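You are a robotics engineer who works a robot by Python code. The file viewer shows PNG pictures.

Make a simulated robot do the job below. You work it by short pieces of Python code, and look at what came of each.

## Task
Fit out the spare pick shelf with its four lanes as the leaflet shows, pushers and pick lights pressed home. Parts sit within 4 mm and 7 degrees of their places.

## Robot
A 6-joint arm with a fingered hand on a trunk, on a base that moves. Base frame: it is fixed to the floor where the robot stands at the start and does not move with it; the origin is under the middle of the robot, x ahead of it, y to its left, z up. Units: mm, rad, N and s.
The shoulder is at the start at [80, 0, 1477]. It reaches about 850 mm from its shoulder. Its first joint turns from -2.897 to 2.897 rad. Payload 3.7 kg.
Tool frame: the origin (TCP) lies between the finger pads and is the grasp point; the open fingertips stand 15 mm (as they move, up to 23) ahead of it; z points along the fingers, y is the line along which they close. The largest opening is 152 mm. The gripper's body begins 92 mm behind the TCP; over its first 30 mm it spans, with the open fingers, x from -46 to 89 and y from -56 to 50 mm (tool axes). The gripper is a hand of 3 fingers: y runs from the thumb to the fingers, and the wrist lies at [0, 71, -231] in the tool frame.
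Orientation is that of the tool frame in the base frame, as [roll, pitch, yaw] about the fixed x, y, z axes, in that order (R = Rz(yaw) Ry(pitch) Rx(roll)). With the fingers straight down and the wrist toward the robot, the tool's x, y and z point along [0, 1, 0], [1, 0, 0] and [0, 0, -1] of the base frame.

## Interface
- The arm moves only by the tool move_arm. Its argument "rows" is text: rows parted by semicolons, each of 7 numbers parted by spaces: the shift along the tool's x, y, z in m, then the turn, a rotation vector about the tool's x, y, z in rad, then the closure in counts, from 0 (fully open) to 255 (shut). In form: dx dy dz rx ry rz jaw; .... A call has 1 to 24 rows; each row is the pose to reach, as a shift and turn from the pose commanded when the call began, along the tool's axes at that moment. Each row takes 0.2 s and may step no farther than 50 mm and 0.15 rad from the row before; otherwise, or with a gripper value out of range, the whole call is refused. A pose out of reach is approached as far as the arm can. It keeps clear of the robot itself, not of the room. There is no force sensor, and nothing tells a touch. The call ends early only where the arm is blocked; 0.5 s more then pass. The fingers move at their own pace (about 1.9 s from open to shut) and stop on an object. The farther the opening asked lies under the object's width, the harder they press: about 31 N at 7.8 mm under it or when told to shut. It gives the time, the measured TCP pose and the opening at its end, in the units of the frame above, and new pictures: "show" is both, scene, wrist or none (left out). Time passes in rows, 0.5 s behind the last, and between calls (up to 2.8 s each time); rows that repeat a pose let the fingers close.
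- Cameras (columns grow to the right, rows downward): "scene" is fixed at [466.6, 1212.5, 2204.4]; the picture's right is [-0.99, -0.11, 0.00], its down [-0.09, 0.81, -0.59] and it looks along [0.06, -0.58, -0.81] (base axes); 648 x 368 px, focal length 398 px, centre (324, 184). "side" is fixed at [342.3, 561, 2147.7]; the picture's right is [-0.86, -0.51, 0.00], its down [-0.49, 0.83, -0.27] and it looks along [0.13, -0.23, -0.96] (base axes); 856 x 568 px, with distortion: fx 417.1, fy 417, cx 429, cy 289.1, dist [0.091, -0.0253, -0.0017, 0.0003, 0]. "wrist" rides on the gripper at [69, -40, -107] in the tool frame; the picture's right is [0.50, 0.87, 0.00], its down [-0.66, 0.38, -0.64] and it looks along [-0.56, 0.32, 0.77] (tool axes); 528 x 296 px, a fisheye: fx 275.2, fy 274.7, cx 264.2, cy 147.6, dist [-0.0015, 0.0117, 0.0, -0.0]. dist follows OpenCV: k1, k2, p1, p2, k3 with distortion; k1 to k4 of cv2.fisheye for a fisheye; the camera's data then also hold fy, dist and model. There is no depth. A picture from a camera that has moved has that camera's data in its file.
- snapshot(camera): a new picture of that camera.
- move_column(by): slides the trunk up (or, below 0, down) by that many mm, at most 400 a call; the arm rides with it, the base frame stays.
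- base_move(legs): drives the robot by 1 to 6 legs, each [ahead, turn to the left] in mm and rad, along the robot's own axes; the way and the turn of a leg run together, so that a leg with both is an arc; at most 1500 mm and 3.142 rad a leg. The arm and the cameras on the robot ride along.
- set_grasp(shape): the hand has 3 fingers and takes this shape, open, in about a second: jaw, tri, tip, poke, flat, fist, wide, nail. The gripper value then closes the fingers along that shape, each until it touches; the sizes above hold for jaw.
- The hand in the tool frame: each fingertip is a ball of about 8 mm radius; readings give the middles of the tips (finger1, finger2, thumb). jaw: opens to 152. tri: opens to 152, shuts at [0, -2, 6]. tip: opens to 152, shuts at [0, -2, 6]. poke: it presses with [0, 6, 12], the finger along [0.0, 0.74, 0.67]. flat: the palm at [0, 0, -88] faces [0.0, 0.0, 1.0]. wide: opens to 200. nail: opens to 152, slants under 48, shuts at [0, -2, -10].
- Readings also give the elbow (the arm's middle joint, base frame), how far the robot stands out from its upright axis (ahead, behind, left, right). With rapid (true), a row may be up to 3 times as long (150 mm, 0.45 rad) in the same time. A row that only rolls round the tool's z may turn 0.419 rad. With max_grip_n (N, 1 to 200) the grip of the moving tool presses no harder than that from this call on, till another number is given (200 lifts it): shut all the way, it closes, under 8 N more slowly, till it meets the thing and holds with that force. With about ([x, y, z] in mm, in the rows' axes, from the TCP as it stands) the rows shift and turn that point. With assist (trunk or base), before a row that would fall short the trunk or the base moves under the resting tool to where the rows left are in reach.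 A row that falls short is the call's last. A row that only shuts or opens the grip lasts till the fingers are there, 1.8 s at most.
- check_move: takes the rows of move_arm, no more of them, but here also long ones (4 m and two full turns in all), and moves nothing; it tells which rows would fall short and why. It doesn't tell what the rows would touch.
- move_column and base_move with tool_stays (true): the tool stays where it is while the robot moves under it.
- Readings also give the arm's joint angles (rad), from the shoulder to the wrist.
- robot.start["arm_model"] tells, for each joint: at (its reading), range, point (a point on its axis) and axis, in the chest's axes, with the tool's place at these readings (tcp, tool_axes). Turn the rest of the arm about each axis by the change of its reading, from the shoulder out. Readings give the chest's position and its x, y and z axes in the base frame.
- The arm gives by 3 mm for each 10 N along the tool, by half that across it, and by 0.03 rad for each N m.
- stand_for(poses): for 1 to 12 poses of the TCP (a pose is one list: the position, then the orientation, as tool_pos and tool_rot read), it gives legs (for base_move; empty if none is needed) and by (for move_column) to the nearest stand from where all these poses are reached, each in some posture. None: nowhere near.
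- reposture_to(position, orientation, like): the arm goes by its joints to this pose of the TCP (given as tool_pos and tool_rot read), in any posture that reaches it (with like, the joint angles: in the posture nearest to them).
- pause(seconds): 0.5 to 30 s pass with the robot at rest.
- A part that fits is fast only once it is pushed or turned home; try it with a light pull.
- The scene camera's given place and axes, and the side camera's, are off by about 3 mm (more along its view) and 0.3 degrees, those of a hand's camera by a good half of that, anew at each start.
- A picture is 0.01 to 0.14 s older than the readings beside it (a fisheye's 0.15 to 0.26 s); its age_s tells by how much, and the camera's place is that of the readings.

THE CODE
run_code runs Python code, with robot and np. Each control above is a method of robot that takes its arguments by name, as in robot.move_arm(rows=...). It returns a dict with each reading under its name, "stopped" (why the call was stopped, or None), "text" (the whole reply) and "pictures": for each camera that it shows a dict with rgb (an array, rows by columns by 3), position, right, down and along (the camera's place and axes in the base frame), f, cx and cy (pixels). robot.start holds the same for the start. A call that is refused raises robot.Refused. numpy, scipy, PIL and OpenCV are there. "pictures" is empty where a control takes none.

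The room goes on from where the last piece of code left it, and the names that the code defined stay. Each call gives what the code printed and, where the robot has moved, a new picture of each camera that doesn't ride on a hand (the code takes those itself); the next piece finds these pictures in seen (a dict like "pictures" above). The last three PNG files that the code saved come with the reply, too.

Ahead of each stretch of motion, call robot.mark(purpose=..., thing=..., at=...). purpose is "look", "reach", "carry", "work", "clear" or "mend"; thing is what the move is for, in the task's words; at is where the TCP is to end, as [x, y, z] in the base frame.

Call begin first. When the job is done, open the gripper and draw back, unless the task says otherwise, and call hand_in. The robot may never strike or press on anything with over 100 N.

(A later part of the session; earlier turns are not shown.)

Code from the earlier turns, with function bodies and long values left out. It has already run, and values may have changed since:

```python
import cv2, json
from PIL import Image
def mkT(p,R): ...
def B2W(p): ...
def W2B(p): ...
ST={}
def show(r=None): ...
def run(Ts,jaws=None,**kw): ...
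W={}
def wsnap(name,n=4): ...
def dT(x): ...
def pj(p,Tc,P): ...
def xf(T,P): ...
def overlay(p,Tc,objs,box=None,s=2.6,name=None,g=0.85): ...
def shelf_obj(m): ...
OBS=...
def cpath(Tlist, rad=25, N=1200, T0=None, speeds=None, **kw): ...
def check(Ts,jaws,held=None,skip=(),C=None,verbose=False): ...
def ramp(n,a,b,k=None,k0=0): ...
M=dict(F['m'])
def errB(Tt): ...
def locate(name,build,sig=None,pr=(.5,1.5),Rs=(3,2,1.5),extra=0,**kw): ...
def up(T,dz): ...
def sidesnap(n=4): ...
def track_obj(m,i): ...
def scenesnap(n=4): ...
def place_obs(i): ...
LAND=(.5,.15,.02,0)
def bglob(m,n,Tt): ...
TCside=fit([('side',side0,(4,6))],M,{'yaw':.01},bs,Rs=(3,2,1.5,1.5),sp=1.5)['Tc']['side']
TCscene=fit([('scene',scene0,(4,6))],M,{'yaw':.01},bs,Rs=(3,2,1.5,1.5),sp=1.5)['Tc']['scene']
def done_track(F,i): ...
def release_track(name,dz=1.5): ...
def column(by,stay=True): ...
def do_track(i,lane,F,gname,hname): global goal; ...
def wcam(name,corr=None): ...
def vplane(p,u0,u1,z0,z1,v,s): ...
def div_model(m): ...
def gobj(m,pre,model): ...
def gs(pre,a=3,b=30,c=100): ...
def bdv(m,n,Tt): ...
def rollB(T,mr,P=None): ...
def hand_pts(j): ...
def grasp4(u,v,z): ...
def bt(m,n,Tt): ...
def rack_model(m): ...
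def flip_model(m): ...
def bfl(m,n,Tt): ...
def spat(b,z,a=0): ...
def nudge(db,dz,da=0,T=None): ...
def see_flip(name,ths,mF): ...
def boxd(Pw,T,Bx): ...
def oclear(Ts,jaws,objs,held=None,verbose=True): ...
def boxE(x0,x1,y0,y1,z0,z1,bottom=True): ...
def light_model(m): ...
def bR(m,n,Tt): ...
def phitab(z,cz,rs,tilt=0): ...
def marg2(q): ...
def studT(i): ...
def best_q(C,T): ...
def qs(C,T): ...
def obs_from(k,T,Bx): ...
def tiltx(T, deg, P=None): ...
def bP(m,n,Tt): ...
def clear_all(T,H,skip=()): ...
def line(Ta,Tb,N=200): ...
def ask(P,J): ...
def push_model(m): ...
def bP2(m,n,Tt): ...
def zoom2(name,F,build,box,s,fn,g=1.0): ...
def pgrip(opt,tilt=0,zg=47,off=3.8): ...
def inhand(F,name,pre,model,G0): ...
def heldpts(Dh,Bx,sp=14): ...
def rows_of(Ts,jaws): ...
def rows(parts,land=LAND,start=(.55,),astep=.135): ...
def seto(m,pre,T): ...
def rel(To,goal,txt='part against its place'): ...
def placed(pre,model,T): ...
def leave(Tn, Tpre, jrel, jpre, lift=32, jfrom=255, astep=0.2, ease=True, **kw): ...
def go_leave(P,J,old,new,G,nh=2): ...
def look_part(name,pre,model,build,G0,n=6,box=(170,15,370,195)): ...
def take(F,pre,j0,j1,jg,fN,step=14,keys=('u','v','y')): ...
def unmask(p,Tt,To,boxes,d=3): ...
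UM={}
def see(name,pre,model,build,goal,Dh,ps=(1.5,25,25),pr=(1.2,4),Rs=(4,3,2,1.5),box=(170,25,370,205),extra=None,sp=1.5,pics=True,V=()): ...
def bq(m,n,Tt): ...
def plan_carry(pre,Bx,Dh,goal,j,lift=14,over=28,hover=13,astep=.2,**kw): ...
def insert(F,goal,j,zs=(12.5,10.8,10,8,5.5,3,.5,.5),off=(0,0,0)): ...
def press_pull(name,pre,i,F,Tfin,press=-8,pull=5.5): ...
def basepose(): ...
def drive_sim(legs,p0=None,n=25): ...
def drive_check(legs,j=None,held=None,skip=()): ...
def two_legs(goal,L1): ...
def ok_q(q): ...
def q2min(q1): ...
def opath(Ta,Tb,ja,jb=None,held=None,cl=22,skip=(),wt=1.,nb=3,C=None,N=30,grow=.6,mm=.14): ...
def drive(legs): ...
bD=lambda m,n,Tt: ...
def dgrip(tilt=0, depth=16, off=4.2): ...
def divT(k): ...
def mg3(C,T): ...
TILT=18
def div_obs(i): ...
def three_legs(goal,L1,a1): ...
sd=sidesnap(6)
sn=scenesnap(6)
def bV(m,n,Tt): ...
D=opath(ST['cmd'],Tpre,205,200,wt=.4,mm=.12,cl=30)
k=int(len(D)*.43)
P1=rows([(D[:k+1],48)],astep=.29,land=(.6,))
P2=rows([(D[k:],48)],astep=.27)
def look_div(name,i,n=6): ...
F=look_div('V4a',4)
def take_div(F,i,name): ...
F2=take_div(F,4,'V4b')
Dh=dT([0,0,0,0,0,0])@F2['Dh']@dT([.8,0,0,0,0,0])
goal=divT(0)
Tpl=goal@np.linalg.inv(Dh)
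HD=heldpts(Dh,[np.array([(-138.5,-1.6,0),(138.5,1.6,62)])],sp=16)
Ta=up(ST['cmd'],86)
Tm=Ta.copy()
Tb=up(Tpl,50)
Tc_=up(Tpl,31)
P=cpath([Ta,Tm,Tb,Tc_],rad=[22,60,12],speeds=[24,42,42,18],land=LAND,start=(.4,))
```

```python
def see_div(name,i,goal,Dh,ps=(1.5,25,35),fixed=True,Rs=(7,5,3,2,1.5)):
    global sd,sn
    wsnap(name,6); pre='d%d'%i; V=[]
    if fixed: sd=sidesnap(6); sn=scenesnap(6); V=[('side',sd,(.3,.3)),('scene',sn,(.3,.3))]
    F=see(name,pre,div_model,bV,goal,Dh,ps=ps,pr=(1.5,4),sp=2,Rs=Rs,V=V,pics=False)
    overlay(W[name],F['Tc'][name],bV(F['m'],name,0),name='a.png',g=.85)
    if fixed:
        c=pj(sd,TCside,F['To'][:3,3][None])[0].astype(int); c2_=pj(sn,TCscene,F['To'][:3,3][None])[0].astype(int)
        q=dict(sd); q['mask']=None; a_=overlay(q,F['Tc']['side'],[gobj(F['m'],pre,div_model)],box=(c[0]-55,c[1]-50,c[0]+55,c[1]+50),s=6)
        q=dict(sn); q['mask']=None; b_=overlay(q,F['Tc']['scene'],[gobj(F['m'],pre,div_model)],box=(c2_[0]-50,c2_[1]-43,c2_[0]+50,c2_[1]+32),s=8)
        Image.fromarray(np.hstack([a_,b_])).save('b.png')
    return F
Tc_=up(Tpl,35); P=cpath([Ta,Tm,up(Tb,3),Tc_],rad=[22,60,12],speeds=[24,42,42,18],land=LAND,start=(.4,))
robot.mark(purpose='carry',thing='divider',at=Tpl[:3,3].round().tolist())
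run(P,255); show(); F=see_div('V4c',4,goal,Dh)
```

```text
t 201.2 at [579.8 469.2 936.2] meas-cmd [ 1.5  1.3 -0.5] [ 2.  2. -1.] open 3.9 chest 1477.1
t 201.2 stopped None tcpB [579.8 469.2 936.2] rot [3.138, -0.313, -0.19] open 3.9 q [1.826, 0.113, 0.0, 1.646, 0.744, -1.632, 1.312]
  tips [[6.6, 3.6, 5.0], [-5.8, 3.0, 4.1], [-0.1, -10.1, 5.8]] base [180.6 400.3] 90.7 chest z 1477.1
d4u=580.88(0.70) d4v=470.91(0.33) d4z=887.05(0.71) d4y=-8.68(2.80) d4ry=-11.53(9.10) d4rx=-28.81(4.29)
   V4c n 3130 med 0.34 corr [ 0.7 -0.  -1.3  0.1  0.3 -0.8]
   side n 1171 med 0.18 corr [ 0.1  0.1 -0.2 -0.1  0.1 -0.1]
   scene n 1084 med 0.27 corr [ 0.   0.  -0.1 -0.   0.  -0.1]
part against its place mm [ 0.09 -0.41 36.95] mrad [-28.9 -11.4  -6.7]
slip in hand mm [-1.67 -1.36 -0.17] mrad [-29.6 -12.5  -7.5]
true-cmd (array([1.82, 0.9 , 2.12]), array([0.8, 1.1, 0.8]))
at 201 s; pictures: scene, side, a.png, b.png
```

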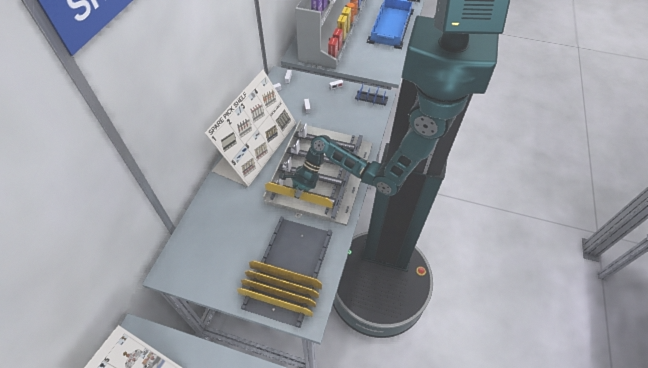

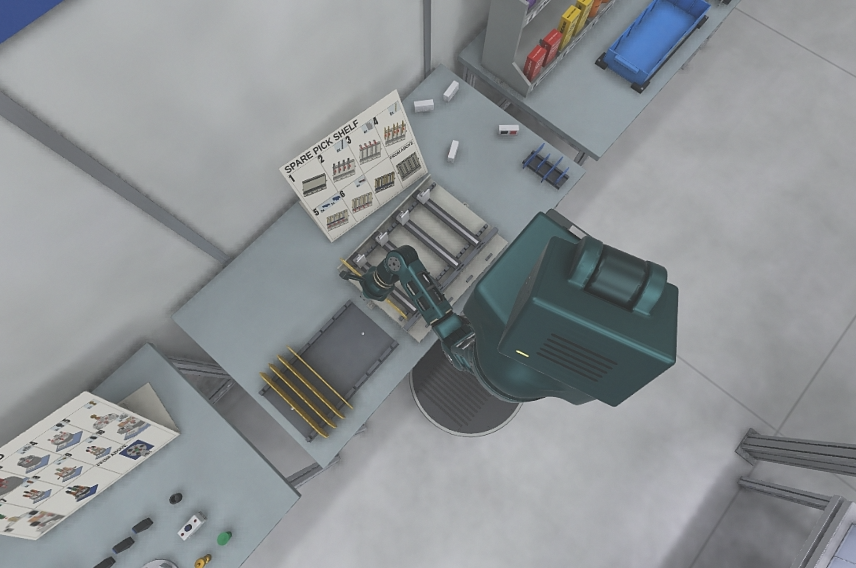

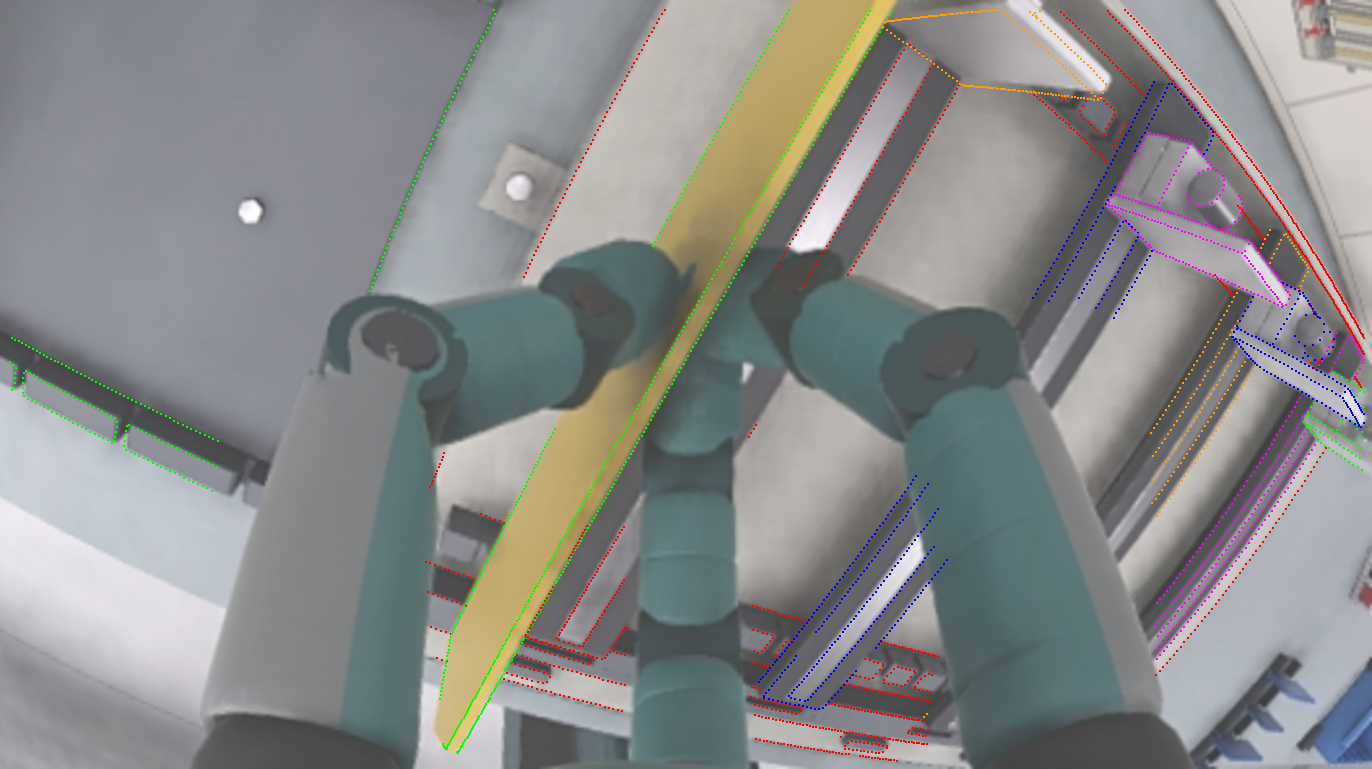

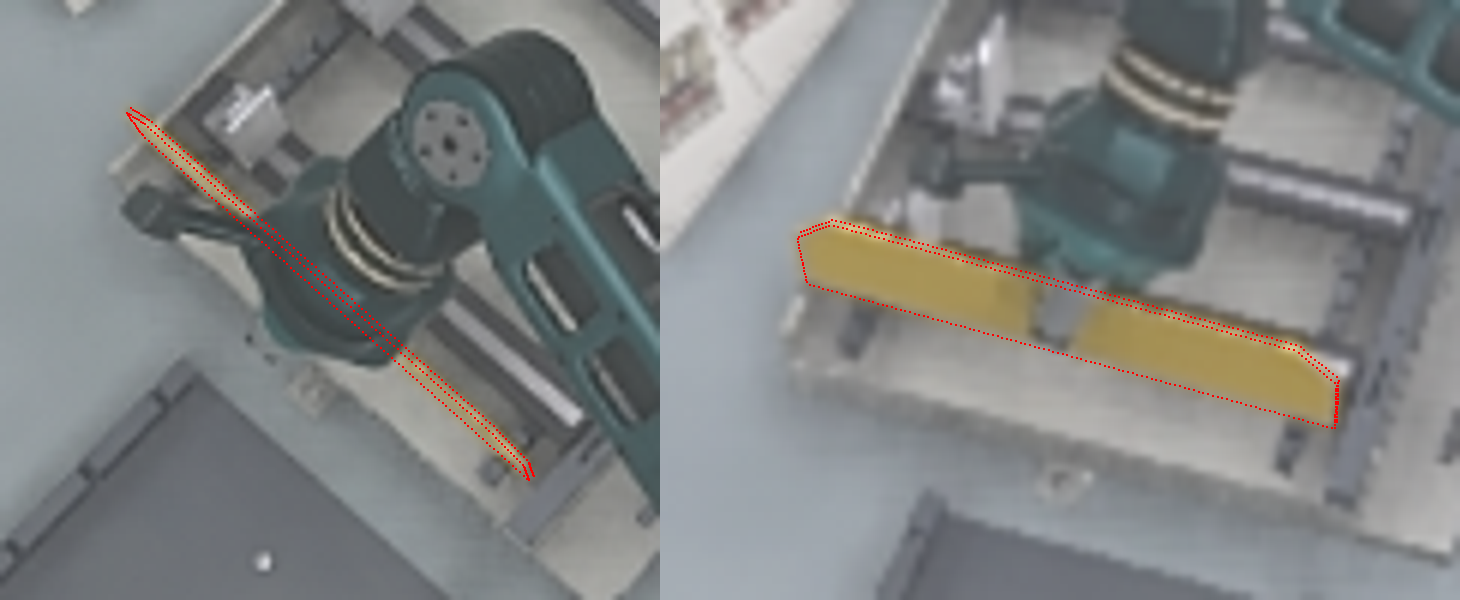

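```python
def yellow_unmask(p):
    a=p['rgb'].astype(float); y=((a[...,0]-a[...,2])>28)&((a[...,1]-a[...,2])>18)
    tl=((a[...,1]-a[...,0])>10)&((a[...,2]-a[...,0])>8)&(a.mean(2)<125)&p['mask']
    p['mask']=(p['mask']&~(cv2.dilate(y.astype(np.uint8),np.ones((7,7),np.uint8))>0))|(cv2.dilate(cv2.morphologyEx(tl.astype(np.uint8),cv2.MORPH_OPEN,np.ones((2,2),np.uint8)),np.ones((3,3),np.uint8))>0); return p
PT_={'pA':0,'pD_':1,'pB':2,'pC':3}
def bV(m,n,Tt):
    o=[shelf_obj(m),gobj(m,'rk',rack_model)]+[gobj(m,'d%d'%i,div_model) for i in range(5)]+[track_obj(m,i) for i in range(4)]
    return o+[(o[7+i][0]@mkT([m['tu']+m.get('pdx',-.3),0,0],np.eye(3)),*push_model(m)) for i in range(4)]
M['pdx']=-.3
ex={'k%d%s'%(i,c):s for i in range(4) for c,s in(('u',1.5),('v',.7),('y',2))}; ex['pdx']=.5
yellow_unmask(sd); yellow_unmask(sn)
F=see('V4c','d4',div_model,bV,goal,F['Dh'],ps=(1.5,25,35),pr=(1.5,4),sp=2,Rs=(3,2,1.5),V=[('side',sd,(.3,.3)),('scene',sn,(.3,.3))],extra=ex,pics=False)
overlay(W['V4c'],F['Tc']['V4c'],bV(F['m'],0,0),name='a.png',g=.85); overlay(sd,F['Tc']['side'],bV(F['m'],0,0),box=(325,175,475,345),s=6,name='b.png');
```

```text
d4u=580.69(0.61) d4v=471.19(0.31) d4z=886.75(0.71) d4y=-8.02(2.49) d4ry=-13.99(8.70) d4rx=-33.12(3.98) k0u=581.14(0.29) k0v=132.08(0.33) k0y=-0.64(1.84) k1u=581.21(0.25) k1v=232.68(0.26) k1y=-2.38(1.83) k2u=581.84(0.22) k2v=331.91(0.16) k2y=-3.83(1.13) k3u=583.32(0.24) k3v=431.93(0.14) k3y=-1.48(0.91) pdx=-1.76(0.22)
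   V4c n 3225 med 0.20 corr [-0.5 -0.4 -0.7 -0.7  0.7 -2. ]
   side n 1269 med 0.19 corr [ 0.   0.1 -0.  -0.2  0.  -0.1]
   scene n 1114 med 0.29 corr [ 0.   0.1 -0.1 -0.1  0.  -0.1]
part against its place mm [-0.09 -0.13 36.64] mrad [-33.2 -13.9  -6.1]
slip in hand mm [0.76 0.   0.66] mrad [-3.1 -2.  -0.3]
true-cmd (array([0.86, 1.23, 1.15]), array([-0.4,  0.6,  1.7]))
at 201 s; pictures: a.png, b.png
```

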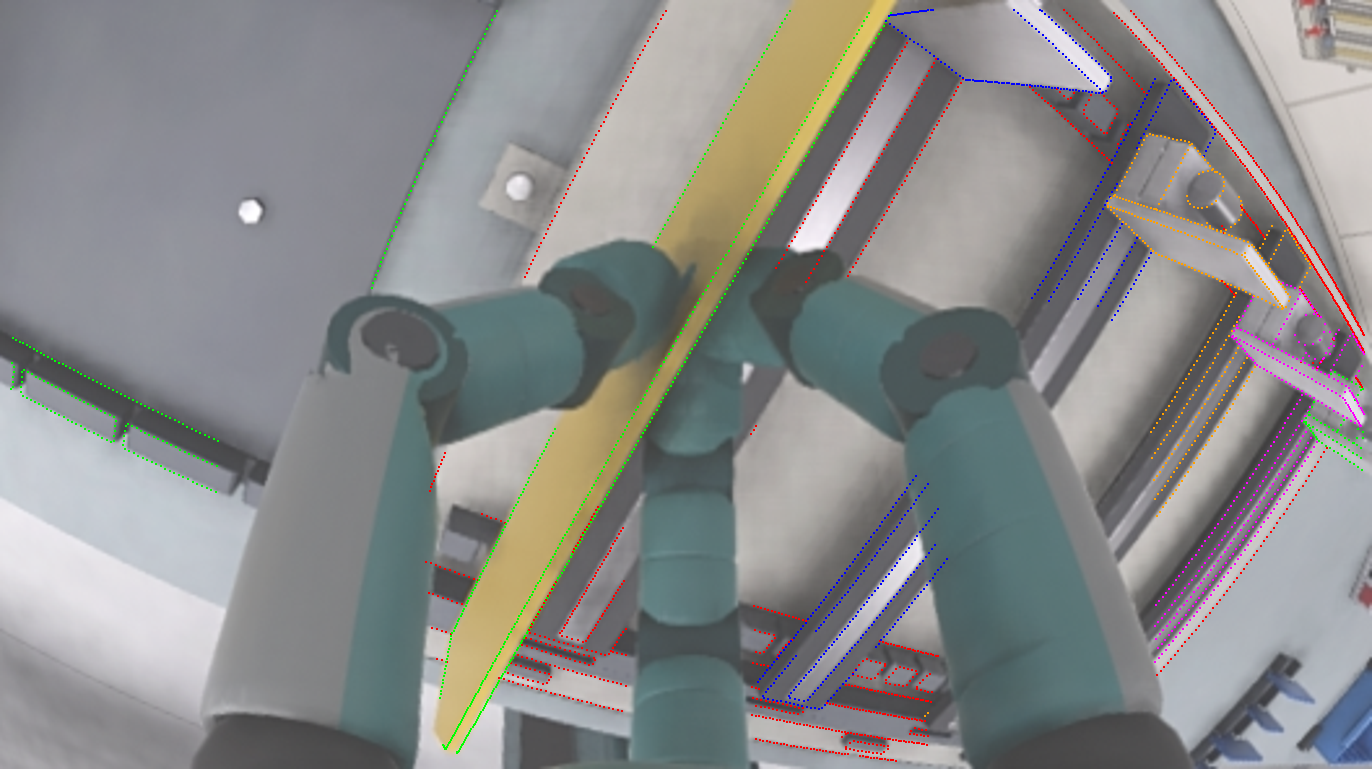

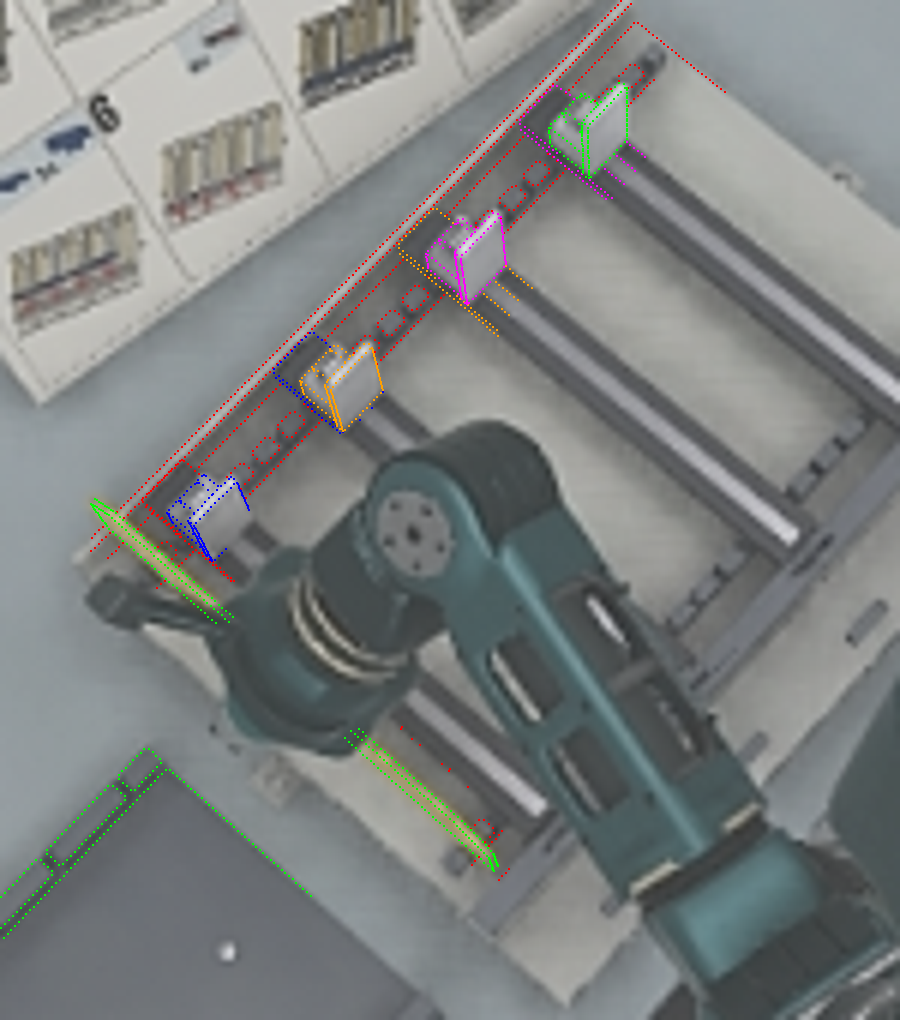

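```python
M.update({k:F['m'][k] for k in ex})
for i in range(4): place_obs(i)
def see_div(name,i,goal,Dh,ps=(1.5,25,35),fixed=True,Rs=(7,5,3,2,1.5)):
    global sd,sn
    wsnap(name,6); pre='d%d'%i; V=[]
    if fixed: sd=yellow_unmask(sidesnap(6)); sn=yellow_unmask(scenesnap(6)); V=[('side',sd,(.3,.3)),('scene',sn,(.3,.3))]
    F=see(name,pre,div_model,bV,goal,Dh,ps=ps,pr=(1.5,4),sp=2,Rs=Rs,V=V,pics=False)
    overlay(W[name],F['Tc'][name],bV(F['m'],name,0),name='a.png',g=.85)
    if fixed:
        c=pj(sd,TCside,F['To'][:3,3][None])[0].astype(int); c2_=pj(sn,TCscene,F['To'][:3,3][None])[0].astype(int)
        q=dict(sd); q['mask']=None; a_=overlay(q,F['Tc']['side'],[gobj(F['m'],pre,div_model)],box=(c[0]-55,c[1]-50,c[0]+55,c[1]+50),s=6)
        q=dict(sn); q['mask']=None; b_=overlay(q,F['Tc']['scene'],[gobj(F['m'],pre,div_model)],box=(c2_[0]-50,c2_[1]-43,c2_[0]+50,c2_[1]+32),s=8)
        Image.fromarray(np.hstack([a_,b_])).save('b.png')
    E=np.linalg.inv(goal)@F['To']; print('bottom at the front and back comb',xf(E,[-116,0,0]).round(1),xf(E,[114,0,0]).round(1))
    return F
Dh=F['Dh']@dT([0,0,0,0,5,0]); F['Dh']=Dh
Tfin=insert(F,goal,255,zs=(32,28.5,25,21.5,19.5,19.3,19.3),off=(-.3,0,0)); F=see_div('V4d',4,goal,Dh,ps=(1,15,15),Rs=(4,3,2,1.5))
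```

```text
t 202.7 at [580.  468.9 920.3] meas-cmd [1.4 2.6 1. ] [-4.  1. -0.] open 3.9 chest 1477.1
d4u=580.01(0.55) d4v=471.87(0.27) d4z=869.30(0.62) d4y=-2.72(2.15) d4ry=-0.17(7.72) d4rx=-1.23(3.80)
   V4d n 3122 med 0.23 corr [-0.7  0.5 -0.2  1.9  1.  -2.1]
   side n 1266 med 0.19 corr [ 0.   0.1 -0.  -0.2  0.  -0.1]
   scene n 1156 med 0.29 corr [ 0.   0.1 -0.1 -0.1  0.  -0.1]
part against its place mm [-0.77  0.54 19.19] mrad [-1.2 -0.2 -0.5]
slip in hand mm [ 0.06  0.06 -0.2 ] mrad [ 1.7 -0.5 -0.8]
true-cmd (array([0.35, 1.86, 1.26]), array([-3.3,  0.9,  2. ]))
bottom at the front and back comb [-116.8    0.6   19.2] [113.2   0.5  19.2]
at 203 s; pictures: scene, side, a.png, b.png
```

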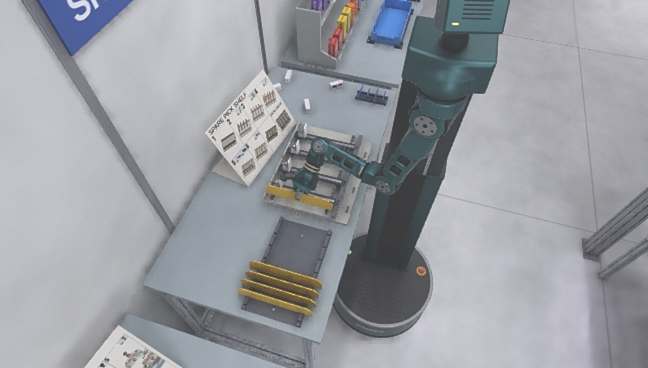

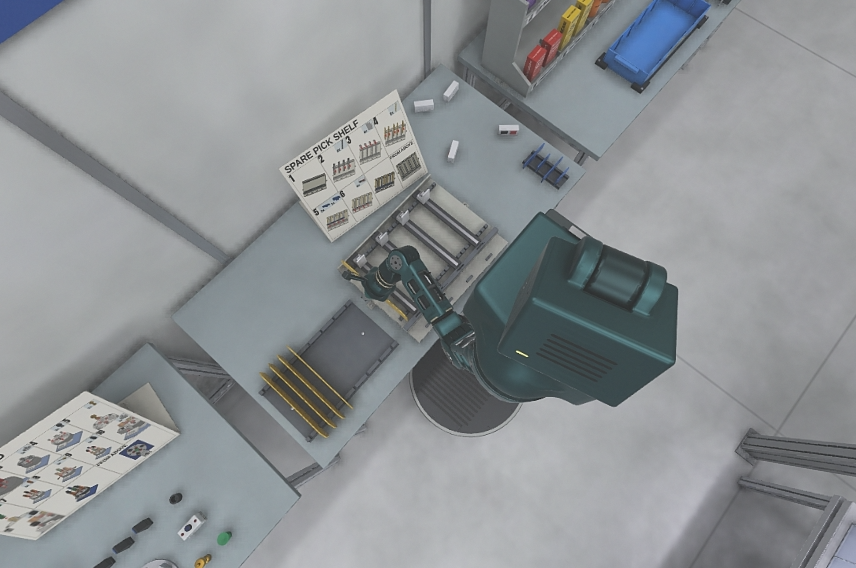

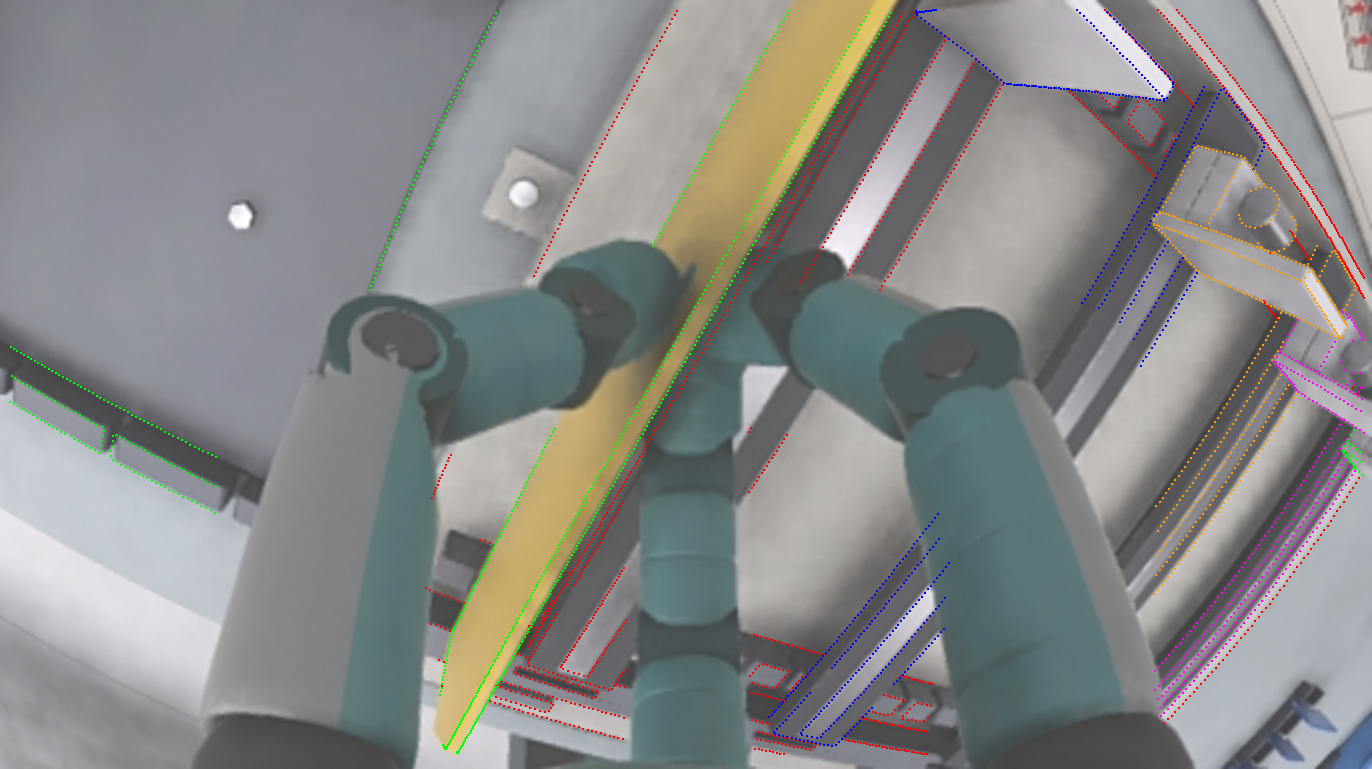

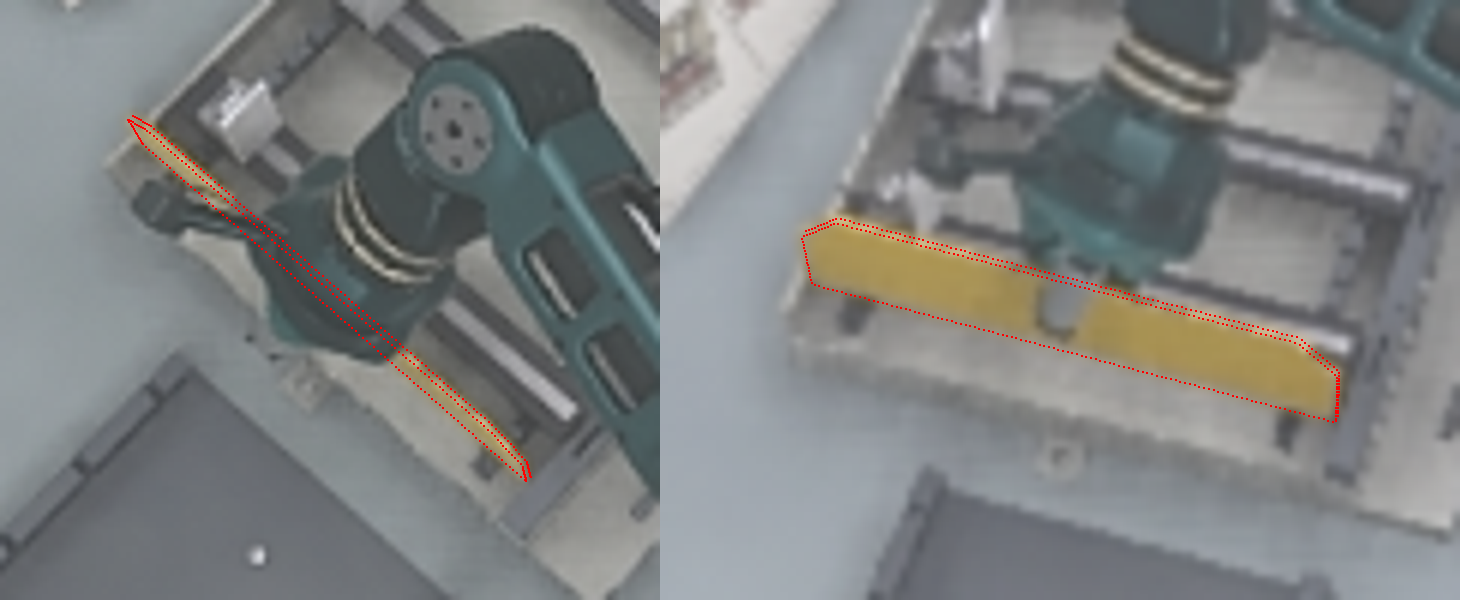

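```python
Dh=F['Dh']; Tfin=insert(F,goal,255,zs=(18,16,13.5,10,6,2,-1,-1),off=(.2,0,0)); show(); F=see_div('V4e',4,goal,Dh,ps=(1,15,15),Rs=(4,3,2,1.5))
```

```text
t 204.6 at [579.9 467.7 902.5] meas-cmd [0.4 1.9 3.4] [-4. -2. -0.] open 3.9 chest 1478.1
t 204.6 stopped None tcpB [579.9 467.7 902.5] rot [-3.117, -0.308, -0.192] open 3.9 q [1.848, 0.133, 0.0, 1.477, 0.773, -1.552, 1.201]
  tips [[5.2, 3.2, 4.7], [-5.8, 3.0, 4.1], [-0.1, -10.1, 5.8]] base [180.6 400.3] 90.7 chest z 1478.1
d4u=580.90(0.53) d4v=471.29(0.30) d4z=851.10(0.59) d4y=-2.98(2.07) d4ry=4.72(7.43) d4rx=1.40(4.24)
   V4e n 2849 med 0.28 corr [-0.2  0.6 -0.1  1.   1.1 -2.7]
   side n 1278 med 0.18 corr [ 0.   0.2  0.  -0.2  0.  -0.1]
   scene n 1194 med 0.29 corr [ 0.   0.1 -0.1 -0.1  0.  -0.1]
part against its place mm [ 0.12 -0.04  1.  ] mrad [ 1.4  4.7 -0.8]
slip in hand mm [0.16 0.15 0.18] mrad [ 2.4  7.8 -0.7]
true-cmd (array([-0.04,  1.66,  3.07]), array([-3.1, -2. ,  2.3]))
bottom at the front and back comb [-1.159e+02  1.000e-01  1.500e+00] [ 1.141e+02 -1.000e-01  5.000e-01]
at 205 s; pictures: scene, side, a.png, b.png
```

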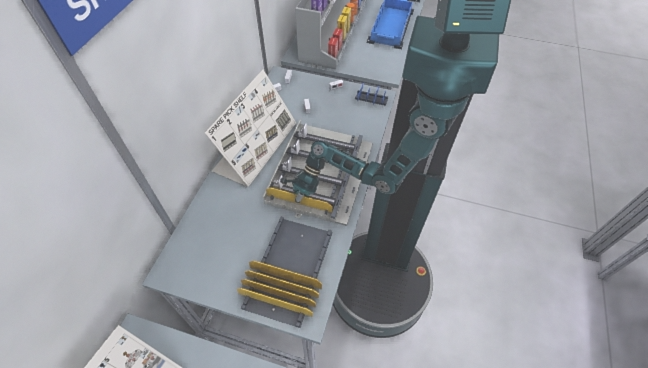

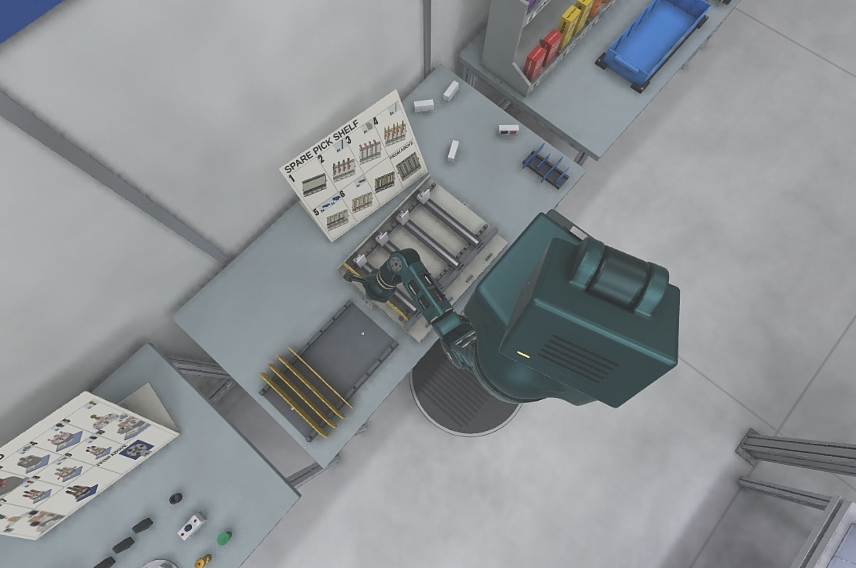

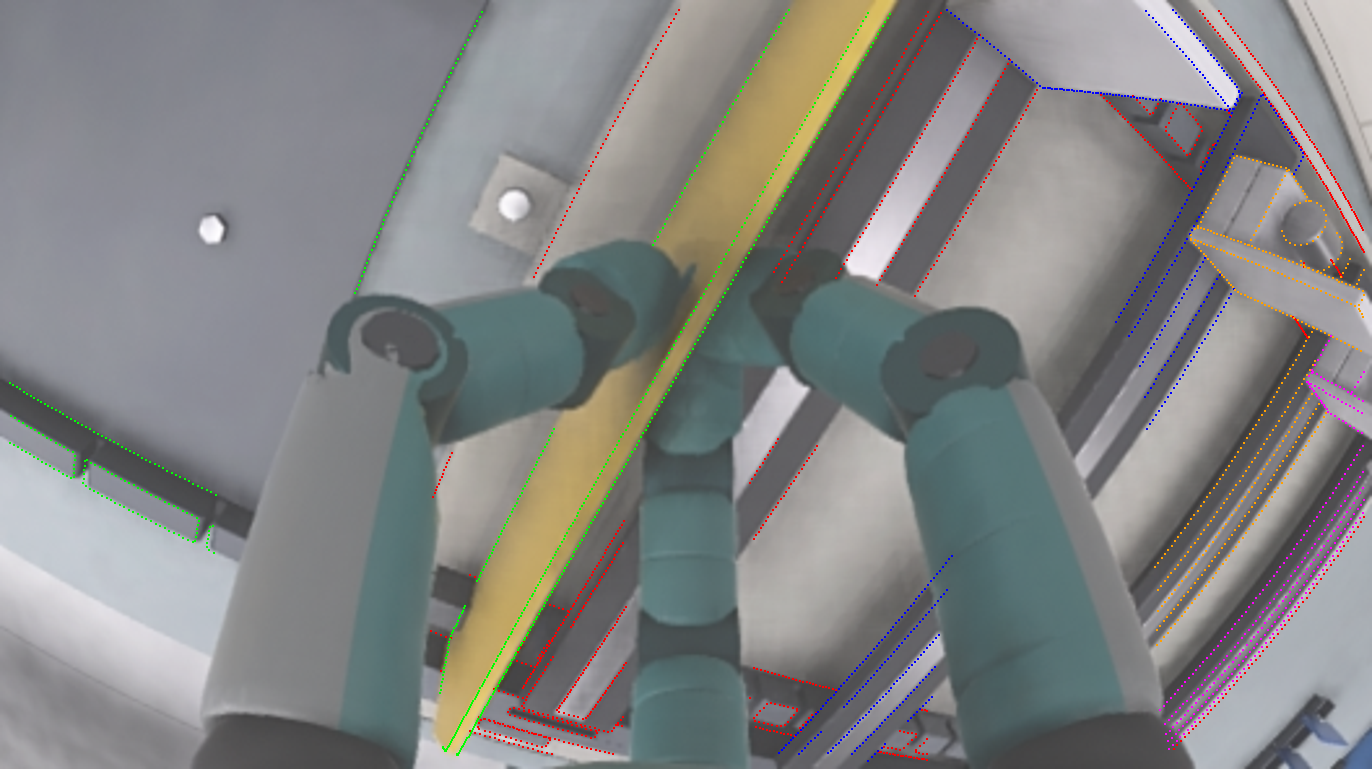

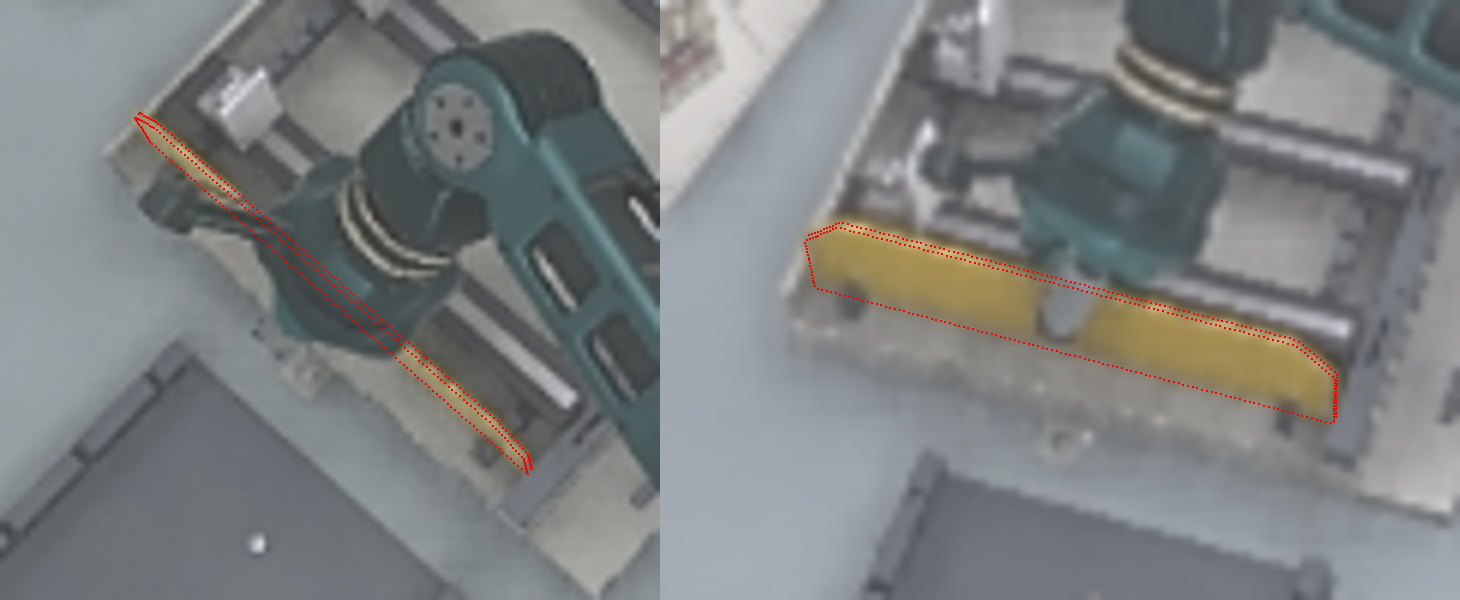

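```python
def placed_div(i,F):
    seto(M,'d%d'%i,F['To']); M['d%dry'%i]=0; M['d%dz'%i]=850.8; div_obs(i)
placed_div(4,F)
def leave_c(Tn,Tpre,jrel=212,jpre=200,lift=36,over=16):
    Ta=up(Tn,lift); Tb=up(Tpre,over); P=cpath([Ta,Tb,Tpre],T0=Tn,rad=[12,14],speeds=[24,46,24],land=LAND)
    return [Tn,Tn]+P,[255,jrel]+ramp(len(P),jrel,jpre,k=4,k0=3)
G=gobj(M,'d3',div_model)[0]@dgrip(TILT); Tpre=up(G,31); Tpre[:3,3]+=B2W([0,-2.3,0])
P,J=leave_c(up(Tfin,1.3),Tpre); mm_,cl_=check(P[4:],J[4:],verbose=True); t=ask(P,J)
if 'every row' in t and mm_>.1 and cl_>4:
    go_leave(P,J,'divider','divider',G); F=look_div('V3a',3)
```

```text
0 [573.2 516.6 935.5] 212 [ 1.71  0.08  1.67  0.75 -1.56  1.4 ] m 0.45 26 d4
1 [567.6 560.4 933.9] 209 [ 1.57  0.06  1.7   0.72 -1.47  1.5 ] m 0.54 65 d4
2 [562.1 604.2 932.3] 206 [ 1.43  0.05  1.7   0.68 -1.37  1.6 ] m 0.63 88 tracks
3 [556.5 648.4 930.7] 203 [ 1.29  0.06  1.68  0.62 -1.28  1.71] m 0.73 86 tracks
4 [551.  692.2 929.1] 200 [ 1.16  0.09  1.63  0.56 -1.2   1.82] m 0.81 55 d0
5 [545.5 736.  927.5] 200 [ 1.03  0.14  1.57  0.5  -1.12  1.93] m 0.89 28 d0
6 [539.9 780.2 925.9] 200 [ 0.92  0.2   1.48  0.44 -1.04  2.03] m 0.96 19 d0
7 [534.4 824.  924.3] 200 [ 0.82  0.28  1.36  0.38 -0.97  2.11] m 0.89 17 d1
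8 [528.9 867.8 921.6] 200 [ 0.74  0.38  1.2   0.33 -0.88  2.19] m 0.81 17 d2
9 [528.5 870.9 910.4] 200 [ 0.73  0.39  1.13  0.34 -0.83  2.18] m 0.83 9 d2
10 [528.5 870.9 906.9] 200 [ 0.73  0.39  1.12  0.34 -0.82  2.17] m 0.83 7 d2
11 [528.5 870.9 906.5] 200 [ 0.73  0.39  1.11  0.34 -0.81  2.17] m 0.83 7 d2
12 [528.5 870.9 906.5] 200 [ 0.73  0.39  1.11  0.34 -0.81  2.17] m 0.83 7 d2
rows 13 margin 0.45 dq 0.20 clear 7 d2@11
every row is in reach
fingertips at the last pose, as now bent (base frame): [[690.0, 752.0, 904.0], [679.0, 754.0, 901.0], [688.0, 766.0, 901.0]]
t 206.0 at [580.4 467.5 903.1] meas-cmd [0.8 1.6 1.7] [-3.  2. -1.] open 27.3 chest 1478.2
t 209.5 at [528.2 871.1 906.9] meas-cmd [-0.3  0.1  0.4] [ 2. -1.  1.] open 33.5 chest 1478.2
t 209.5 stopped None tcpB [528.2 871.1 906.9] rot [-3.135, -0.315, -0.193] open 33.5 q [0.728, 0.398, 0.0, 1.11, 0.34, -0.81, 2.169]
  tips [[22.0, 12.5, 6.2], [-21.2, 12.1, 5.2], [0.1, -25.4, 6.4]] base [180.6 400.3] 90.7 chest z 1478.2
d3u=529.05(0.27) d3v=876.66(0.25) d3y=-1.95(1.47) d3rx=-4.92(3.60) d0rx=120.53(4.61) d1rx=5.87(3.63) d2rx=8.97(3.58)
   V3a n 2267 med 0.22 corr [ 0.1  0.9  0.2 -1.   2.9  0.4]
true-cmd (array([0.63, 0.49, 0.26]), array([-0.8, -3.7, -0.9]))
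hand against the grip mm [ 11.48   1.43 -29.09] mrad [8.1 3.7 3.2]
at 209 s; pictures: scene, side, a.png
```

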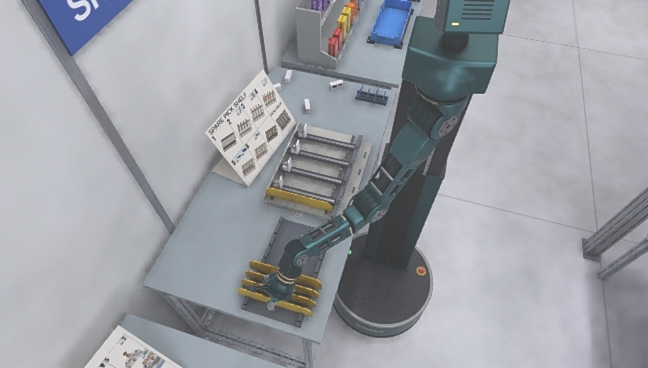

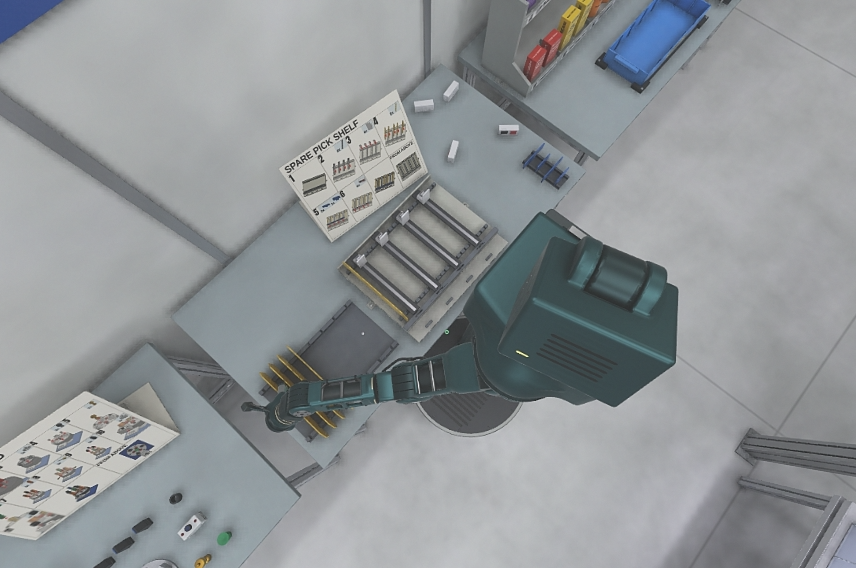

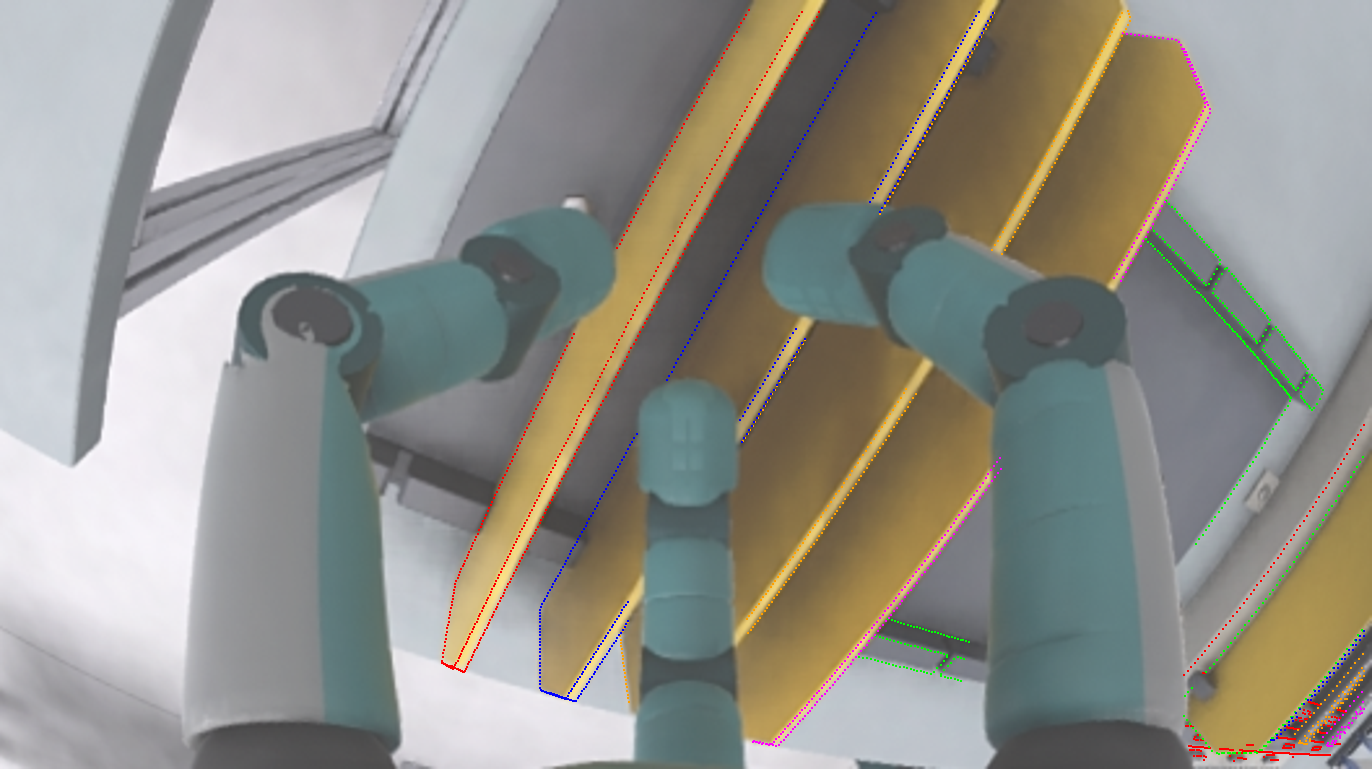

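```python
F2=take_div(F,3,'V3b')
def exp_div(F2,F):  # expected pose in the hand once it hangs free
    D=F2['Dh']; return D@mkT([0,0,46],np.eye(3))@dT([0,0,0,-30,-5,-5])@mkT([0,0,-46],np.eye(3))
Dh=exp_div(F2,F); goal=divT(1); Tpl=goal@np.linalg.inv(Dh); HD=heldpts(Dh,[np.array([(-138.5,-1.6,0),(138.5,1.6,62)])],sp=16); OBS.pop('d3',None)
def at(T,u,v,z): return mkT(B2W([u,v,z]),T[:3,:3])
pl=W2B(Tpl[:3,3]); c0=W2B(ST['cmd'][:3,3])
for way in([up(ST['cmd'],88),at(Tpl,515,500,984),at(Tpl,515,pl[1]+4,984),at(Tpl,pl[0]-4,pl[1],pl[2]+48),up(Tpl,33)],[up(ST['cmd'],88),at(Tpl,565,520,1006),at(Tpl,pl[0],pl[1],1006),up(Tpl,33)]):
    P=cpath(way,rad=[22,50,22,10][:len(way)-1],speeds=[24,44,40,28,18][:len(way)],land=LAND,start=(.4,)); mm_,cl_=check(P,250,HD,skip=('tracks','bar1','bar2','bench'),verbose=True)
```

```text
m0.90 q4 0.93 q6 -0.68 q7 2.11
t 212.1 at [527.7 874.1 875.8] meas-cmd [1.2 1.8 0.5] [-4.  0. -2.] open 3.4 chest 1478.2
t 212.1 stopped None tcpB [527.7 874.1 875.8] rot [3.133, -0.31, -0.191] open 3.4 q [0.721, 0.438, 0.0, 0.927, 0.38, -0.684, 2.112]
  tips [[6.6, 4.0, 7.5], [-8.3, 5.0, 6.1], [-0.1, -12.7, 6.8]] base [180.6 400.3] 90.7 chest z 1478.2
d3u=528.63(1.23) d3v=877.16(0.30) d3z=823.54(0.98) d3y=0.53(2.47) d3ry=-3.44(7.66) d3rx=-7.97(3.63)
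   V3b n 1468 med 0.22 corr [-1.8 -0.4 -1.   0.7  2.8 -4.3]
part against its place mm [-0.43  0.5  -0.39] mrad [-3.  -3.5  2.5]
slip in hand mm [ 0.92 -0.65 -1.33] mrad [-0.  -5.2 -1.6]
true-cmd (array([-0.61,  1.79,  1.21]), array([-3.8, -1.9,  3.2]))
0 [526.6 872.2 885.1] 250 [ 0.72  0.42  0.99  0.36 -0.73  2.13] m 0.87 9 d2
1 [526.6 872.2 908.5] 250 [ 0.72  0.4   1.12  0.33 -0.83  2.18] m 0.82 18 d2
2 [526.6 872.2 931.9] 250 [ 0.72  0.39  1.23  0.3  -0.92  2.22] m 0.78 27 d2
3 [526.5 869.2 954.7] 250 [ 0.73  0.38  1.33  0.29 -1.01  2.25] m 0.75 29 d2
4 [525.4 833.4 965.5] 250 [ 0.79  0.29  1.5   0.32 -1.11  2.22] m 0.78 25 d2
5 [524.  791.1 967.8] 250 [ 0.87  0.2   1.64  0.37 -1.18  2.15] m 0.83 30 d1
6 [522.7 748.1 970.2] 250 [ 0.96  0.12  1.76  0.43 -1.25  2.08] m 0.76 34 d0
7 [521.4 705.2 972.6] 250 [ 1.07  0.05  1.85  0.49 -1.31  1.99] m 0.69 67 d0
8 [520.  662.3 975. ] 250 [ 1.2  -0.    1.93  0.56 -1.39  1.89] m 0.62 107 d0
9 [518.7 619.4 977.4] 250 [ 1.35 -0.04  1.98  0.63 -1.47  1.78] m 0.53 137 front
10 [517.4 576.4 979.8] 250 [ 1.51 -0.07  2.01  0.7  -1.57  1.67] m 0.43 101 front
11 [516.1 534.  982. ] 250 [ 1.67 -0.07  2.02  0.75 -1.68  1.57] m 0.33 65 d4
12 [515.3 491.6 983.5] 250 [ 1.83 -0.05  2.    0.8  -1.78  1.47] m 0.22 27 d4
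13 [515. 453. 984.] 250 [ 1.96 -0.01  1.97  0.83 -1.87  1.38] m 0.14 14 pC
14 [515.  413.8 984. ] 250 [ 2.08  0.03  1.91  0.84 -1.95  1.29] m 0.06 11 pC
15 [530.9 390.7 975.1] 250 [ 2.12  0.1   1.8   0.83 -1.94  1.23] m 0.06 20 pC
16 [554.9 388.9 961.7] 250 [ 2.09  0.16  1.67  0.81 -1.88  1.19] m 0.13 22 pC
17 [575.  387.6 946.8] 250 [ 2.07  0.21  1.55  0.8  -1.81  1.15] m 0.20 17 back
18 [577.5 387.6 938.6] 250 [ 2.06  0.21  1.51  0.79 -1.78  1.13] m 0.22 9 back
19 [578.2 387.6 936. ] 250 [ 2.06  0.21  1.5   0.79 -1.77  1.12] m 0.23 6 back
20 [578.2 387.6 936. ] 250 [ 2.06  0.21  1.5   0.79 -1.77  1.12] m 0.23 6 back
21 [578.2 387.6 936. ] 250 [ 2.06  0.21  1.5   0.79 -1.77  1.12] m 0.23 6 back
rows 22 margin 0.06 dq 0.17 clear 6 back@19
0 [526.6 872.2 884.5] 250 [ 0.72  0.42  0.99  0.37 -0.73  2.13] m 0.87 8 d2
1 [526.6 872.2 907.2] 250 [ 0.72  0.4   1.11  0.33 -0.82  2.18] m 0.82 17 d2
2 [526.6 872.2 929.9] 250 [ 0.72  0.39  1.22  0.3  -0.91  2.22] m 0.78 27 d2
3 [526.8 870.4 952.6] 250 [ 0.73  0.38  1.32  0.29 -1.    2.25] m 0.75 29 d2
4 [530.1 840.1 967.2] 250 [ 0.78  0.32  1.47  0.32 -1.1   2.22] m 0.78 26 d2
5 [534.6 799.1 972.2] 250 [ 0.87  0.24  1.6   0.37 -1.18  2.15] m 0.83 32 d1
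6 [539.  758.  977.2] 250 [ 0.97  0.18  1.71  0.43 -1.25  2.08] m 0.75 37 d0
7 [543.5 716.9 982.1] 250 [ 1.08  0.13  1.79  0.49 -1.33  2.  ] m 0.68 63 d0
8 [548.1 675.3 987.2] 250 [ 1.2   0.09  1.86  0.55 -1.41  1.91] m 0.60 100 d0
9 [552.5 634.2 992.2] 250 [ 1.33  0.07  1.9   0.62 -1.5   1.82] m 0.51 139 d0
10 [557.  593.2 997.1] 250 [ 1.46  0.07  1.93  0.68 -1.59  1.74] m 0.42 121 back
11 [ 561.5  552.1 1001.9] 250 [ 1.6   0.08  1.93  0.73 -1.68  1.65] m 0.33 89 d4
12 [ 565.8  511.4 1005. ] 250 [ 1.73  0.1   1.91  0.78 -1.76  1.57] m 0.25 56 d4
13 [ 569.6  473.8 1006. ] 250 [ 1.84  0.13  1.88  0.81 -1.83  1.5 ] m 0.18 34 pC
14 [ 573.3  436.2 1006. ] 250 [ 1.94  0.17  1.82  0.83 -1.89  1.42] m 0.12 16 pC
15 [ 577.1  398.7 1004.2] 250 [ 2.04  0.22  1.74  0.84 -1.93  1.34] m 0.07 19 pC
16 [578.2 387.6 979.8] 250 [ 2.06  0.23  1.65  0.82 -1.89  1.25] m 0.12 23 pC
17 [578.2 387.6 953.3] 250 [ 2.06  0.22  1.56  0.8  -1.82  1.17] m 0.19 23 pC
18 [578.2 387.6 940.3] 250 [ 2.06  0.21  1.51  0.79 -1.79  1.14] m 0.22 10 back
19 [578.2 387.6 936. ] 250 [ 2.06  0.21  1.5   0.79 -1.77  1.12] m 0.23 6 back
20 [578.2 387.6 936. ] 250 [ 2.06  0.21  1.5   0.79 -1.77  1.12] m 0.23 6 back
21 [578.2 387.6 936. ] 250 [ 2.06  0.21  1.5   0.79 -1.77  1.12] m 0.23 6 back
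rows 22 margin 0.07 dq 0.15 clear 6 back@19
at 212 s; pictures: scene, side, a.png, b.png
```

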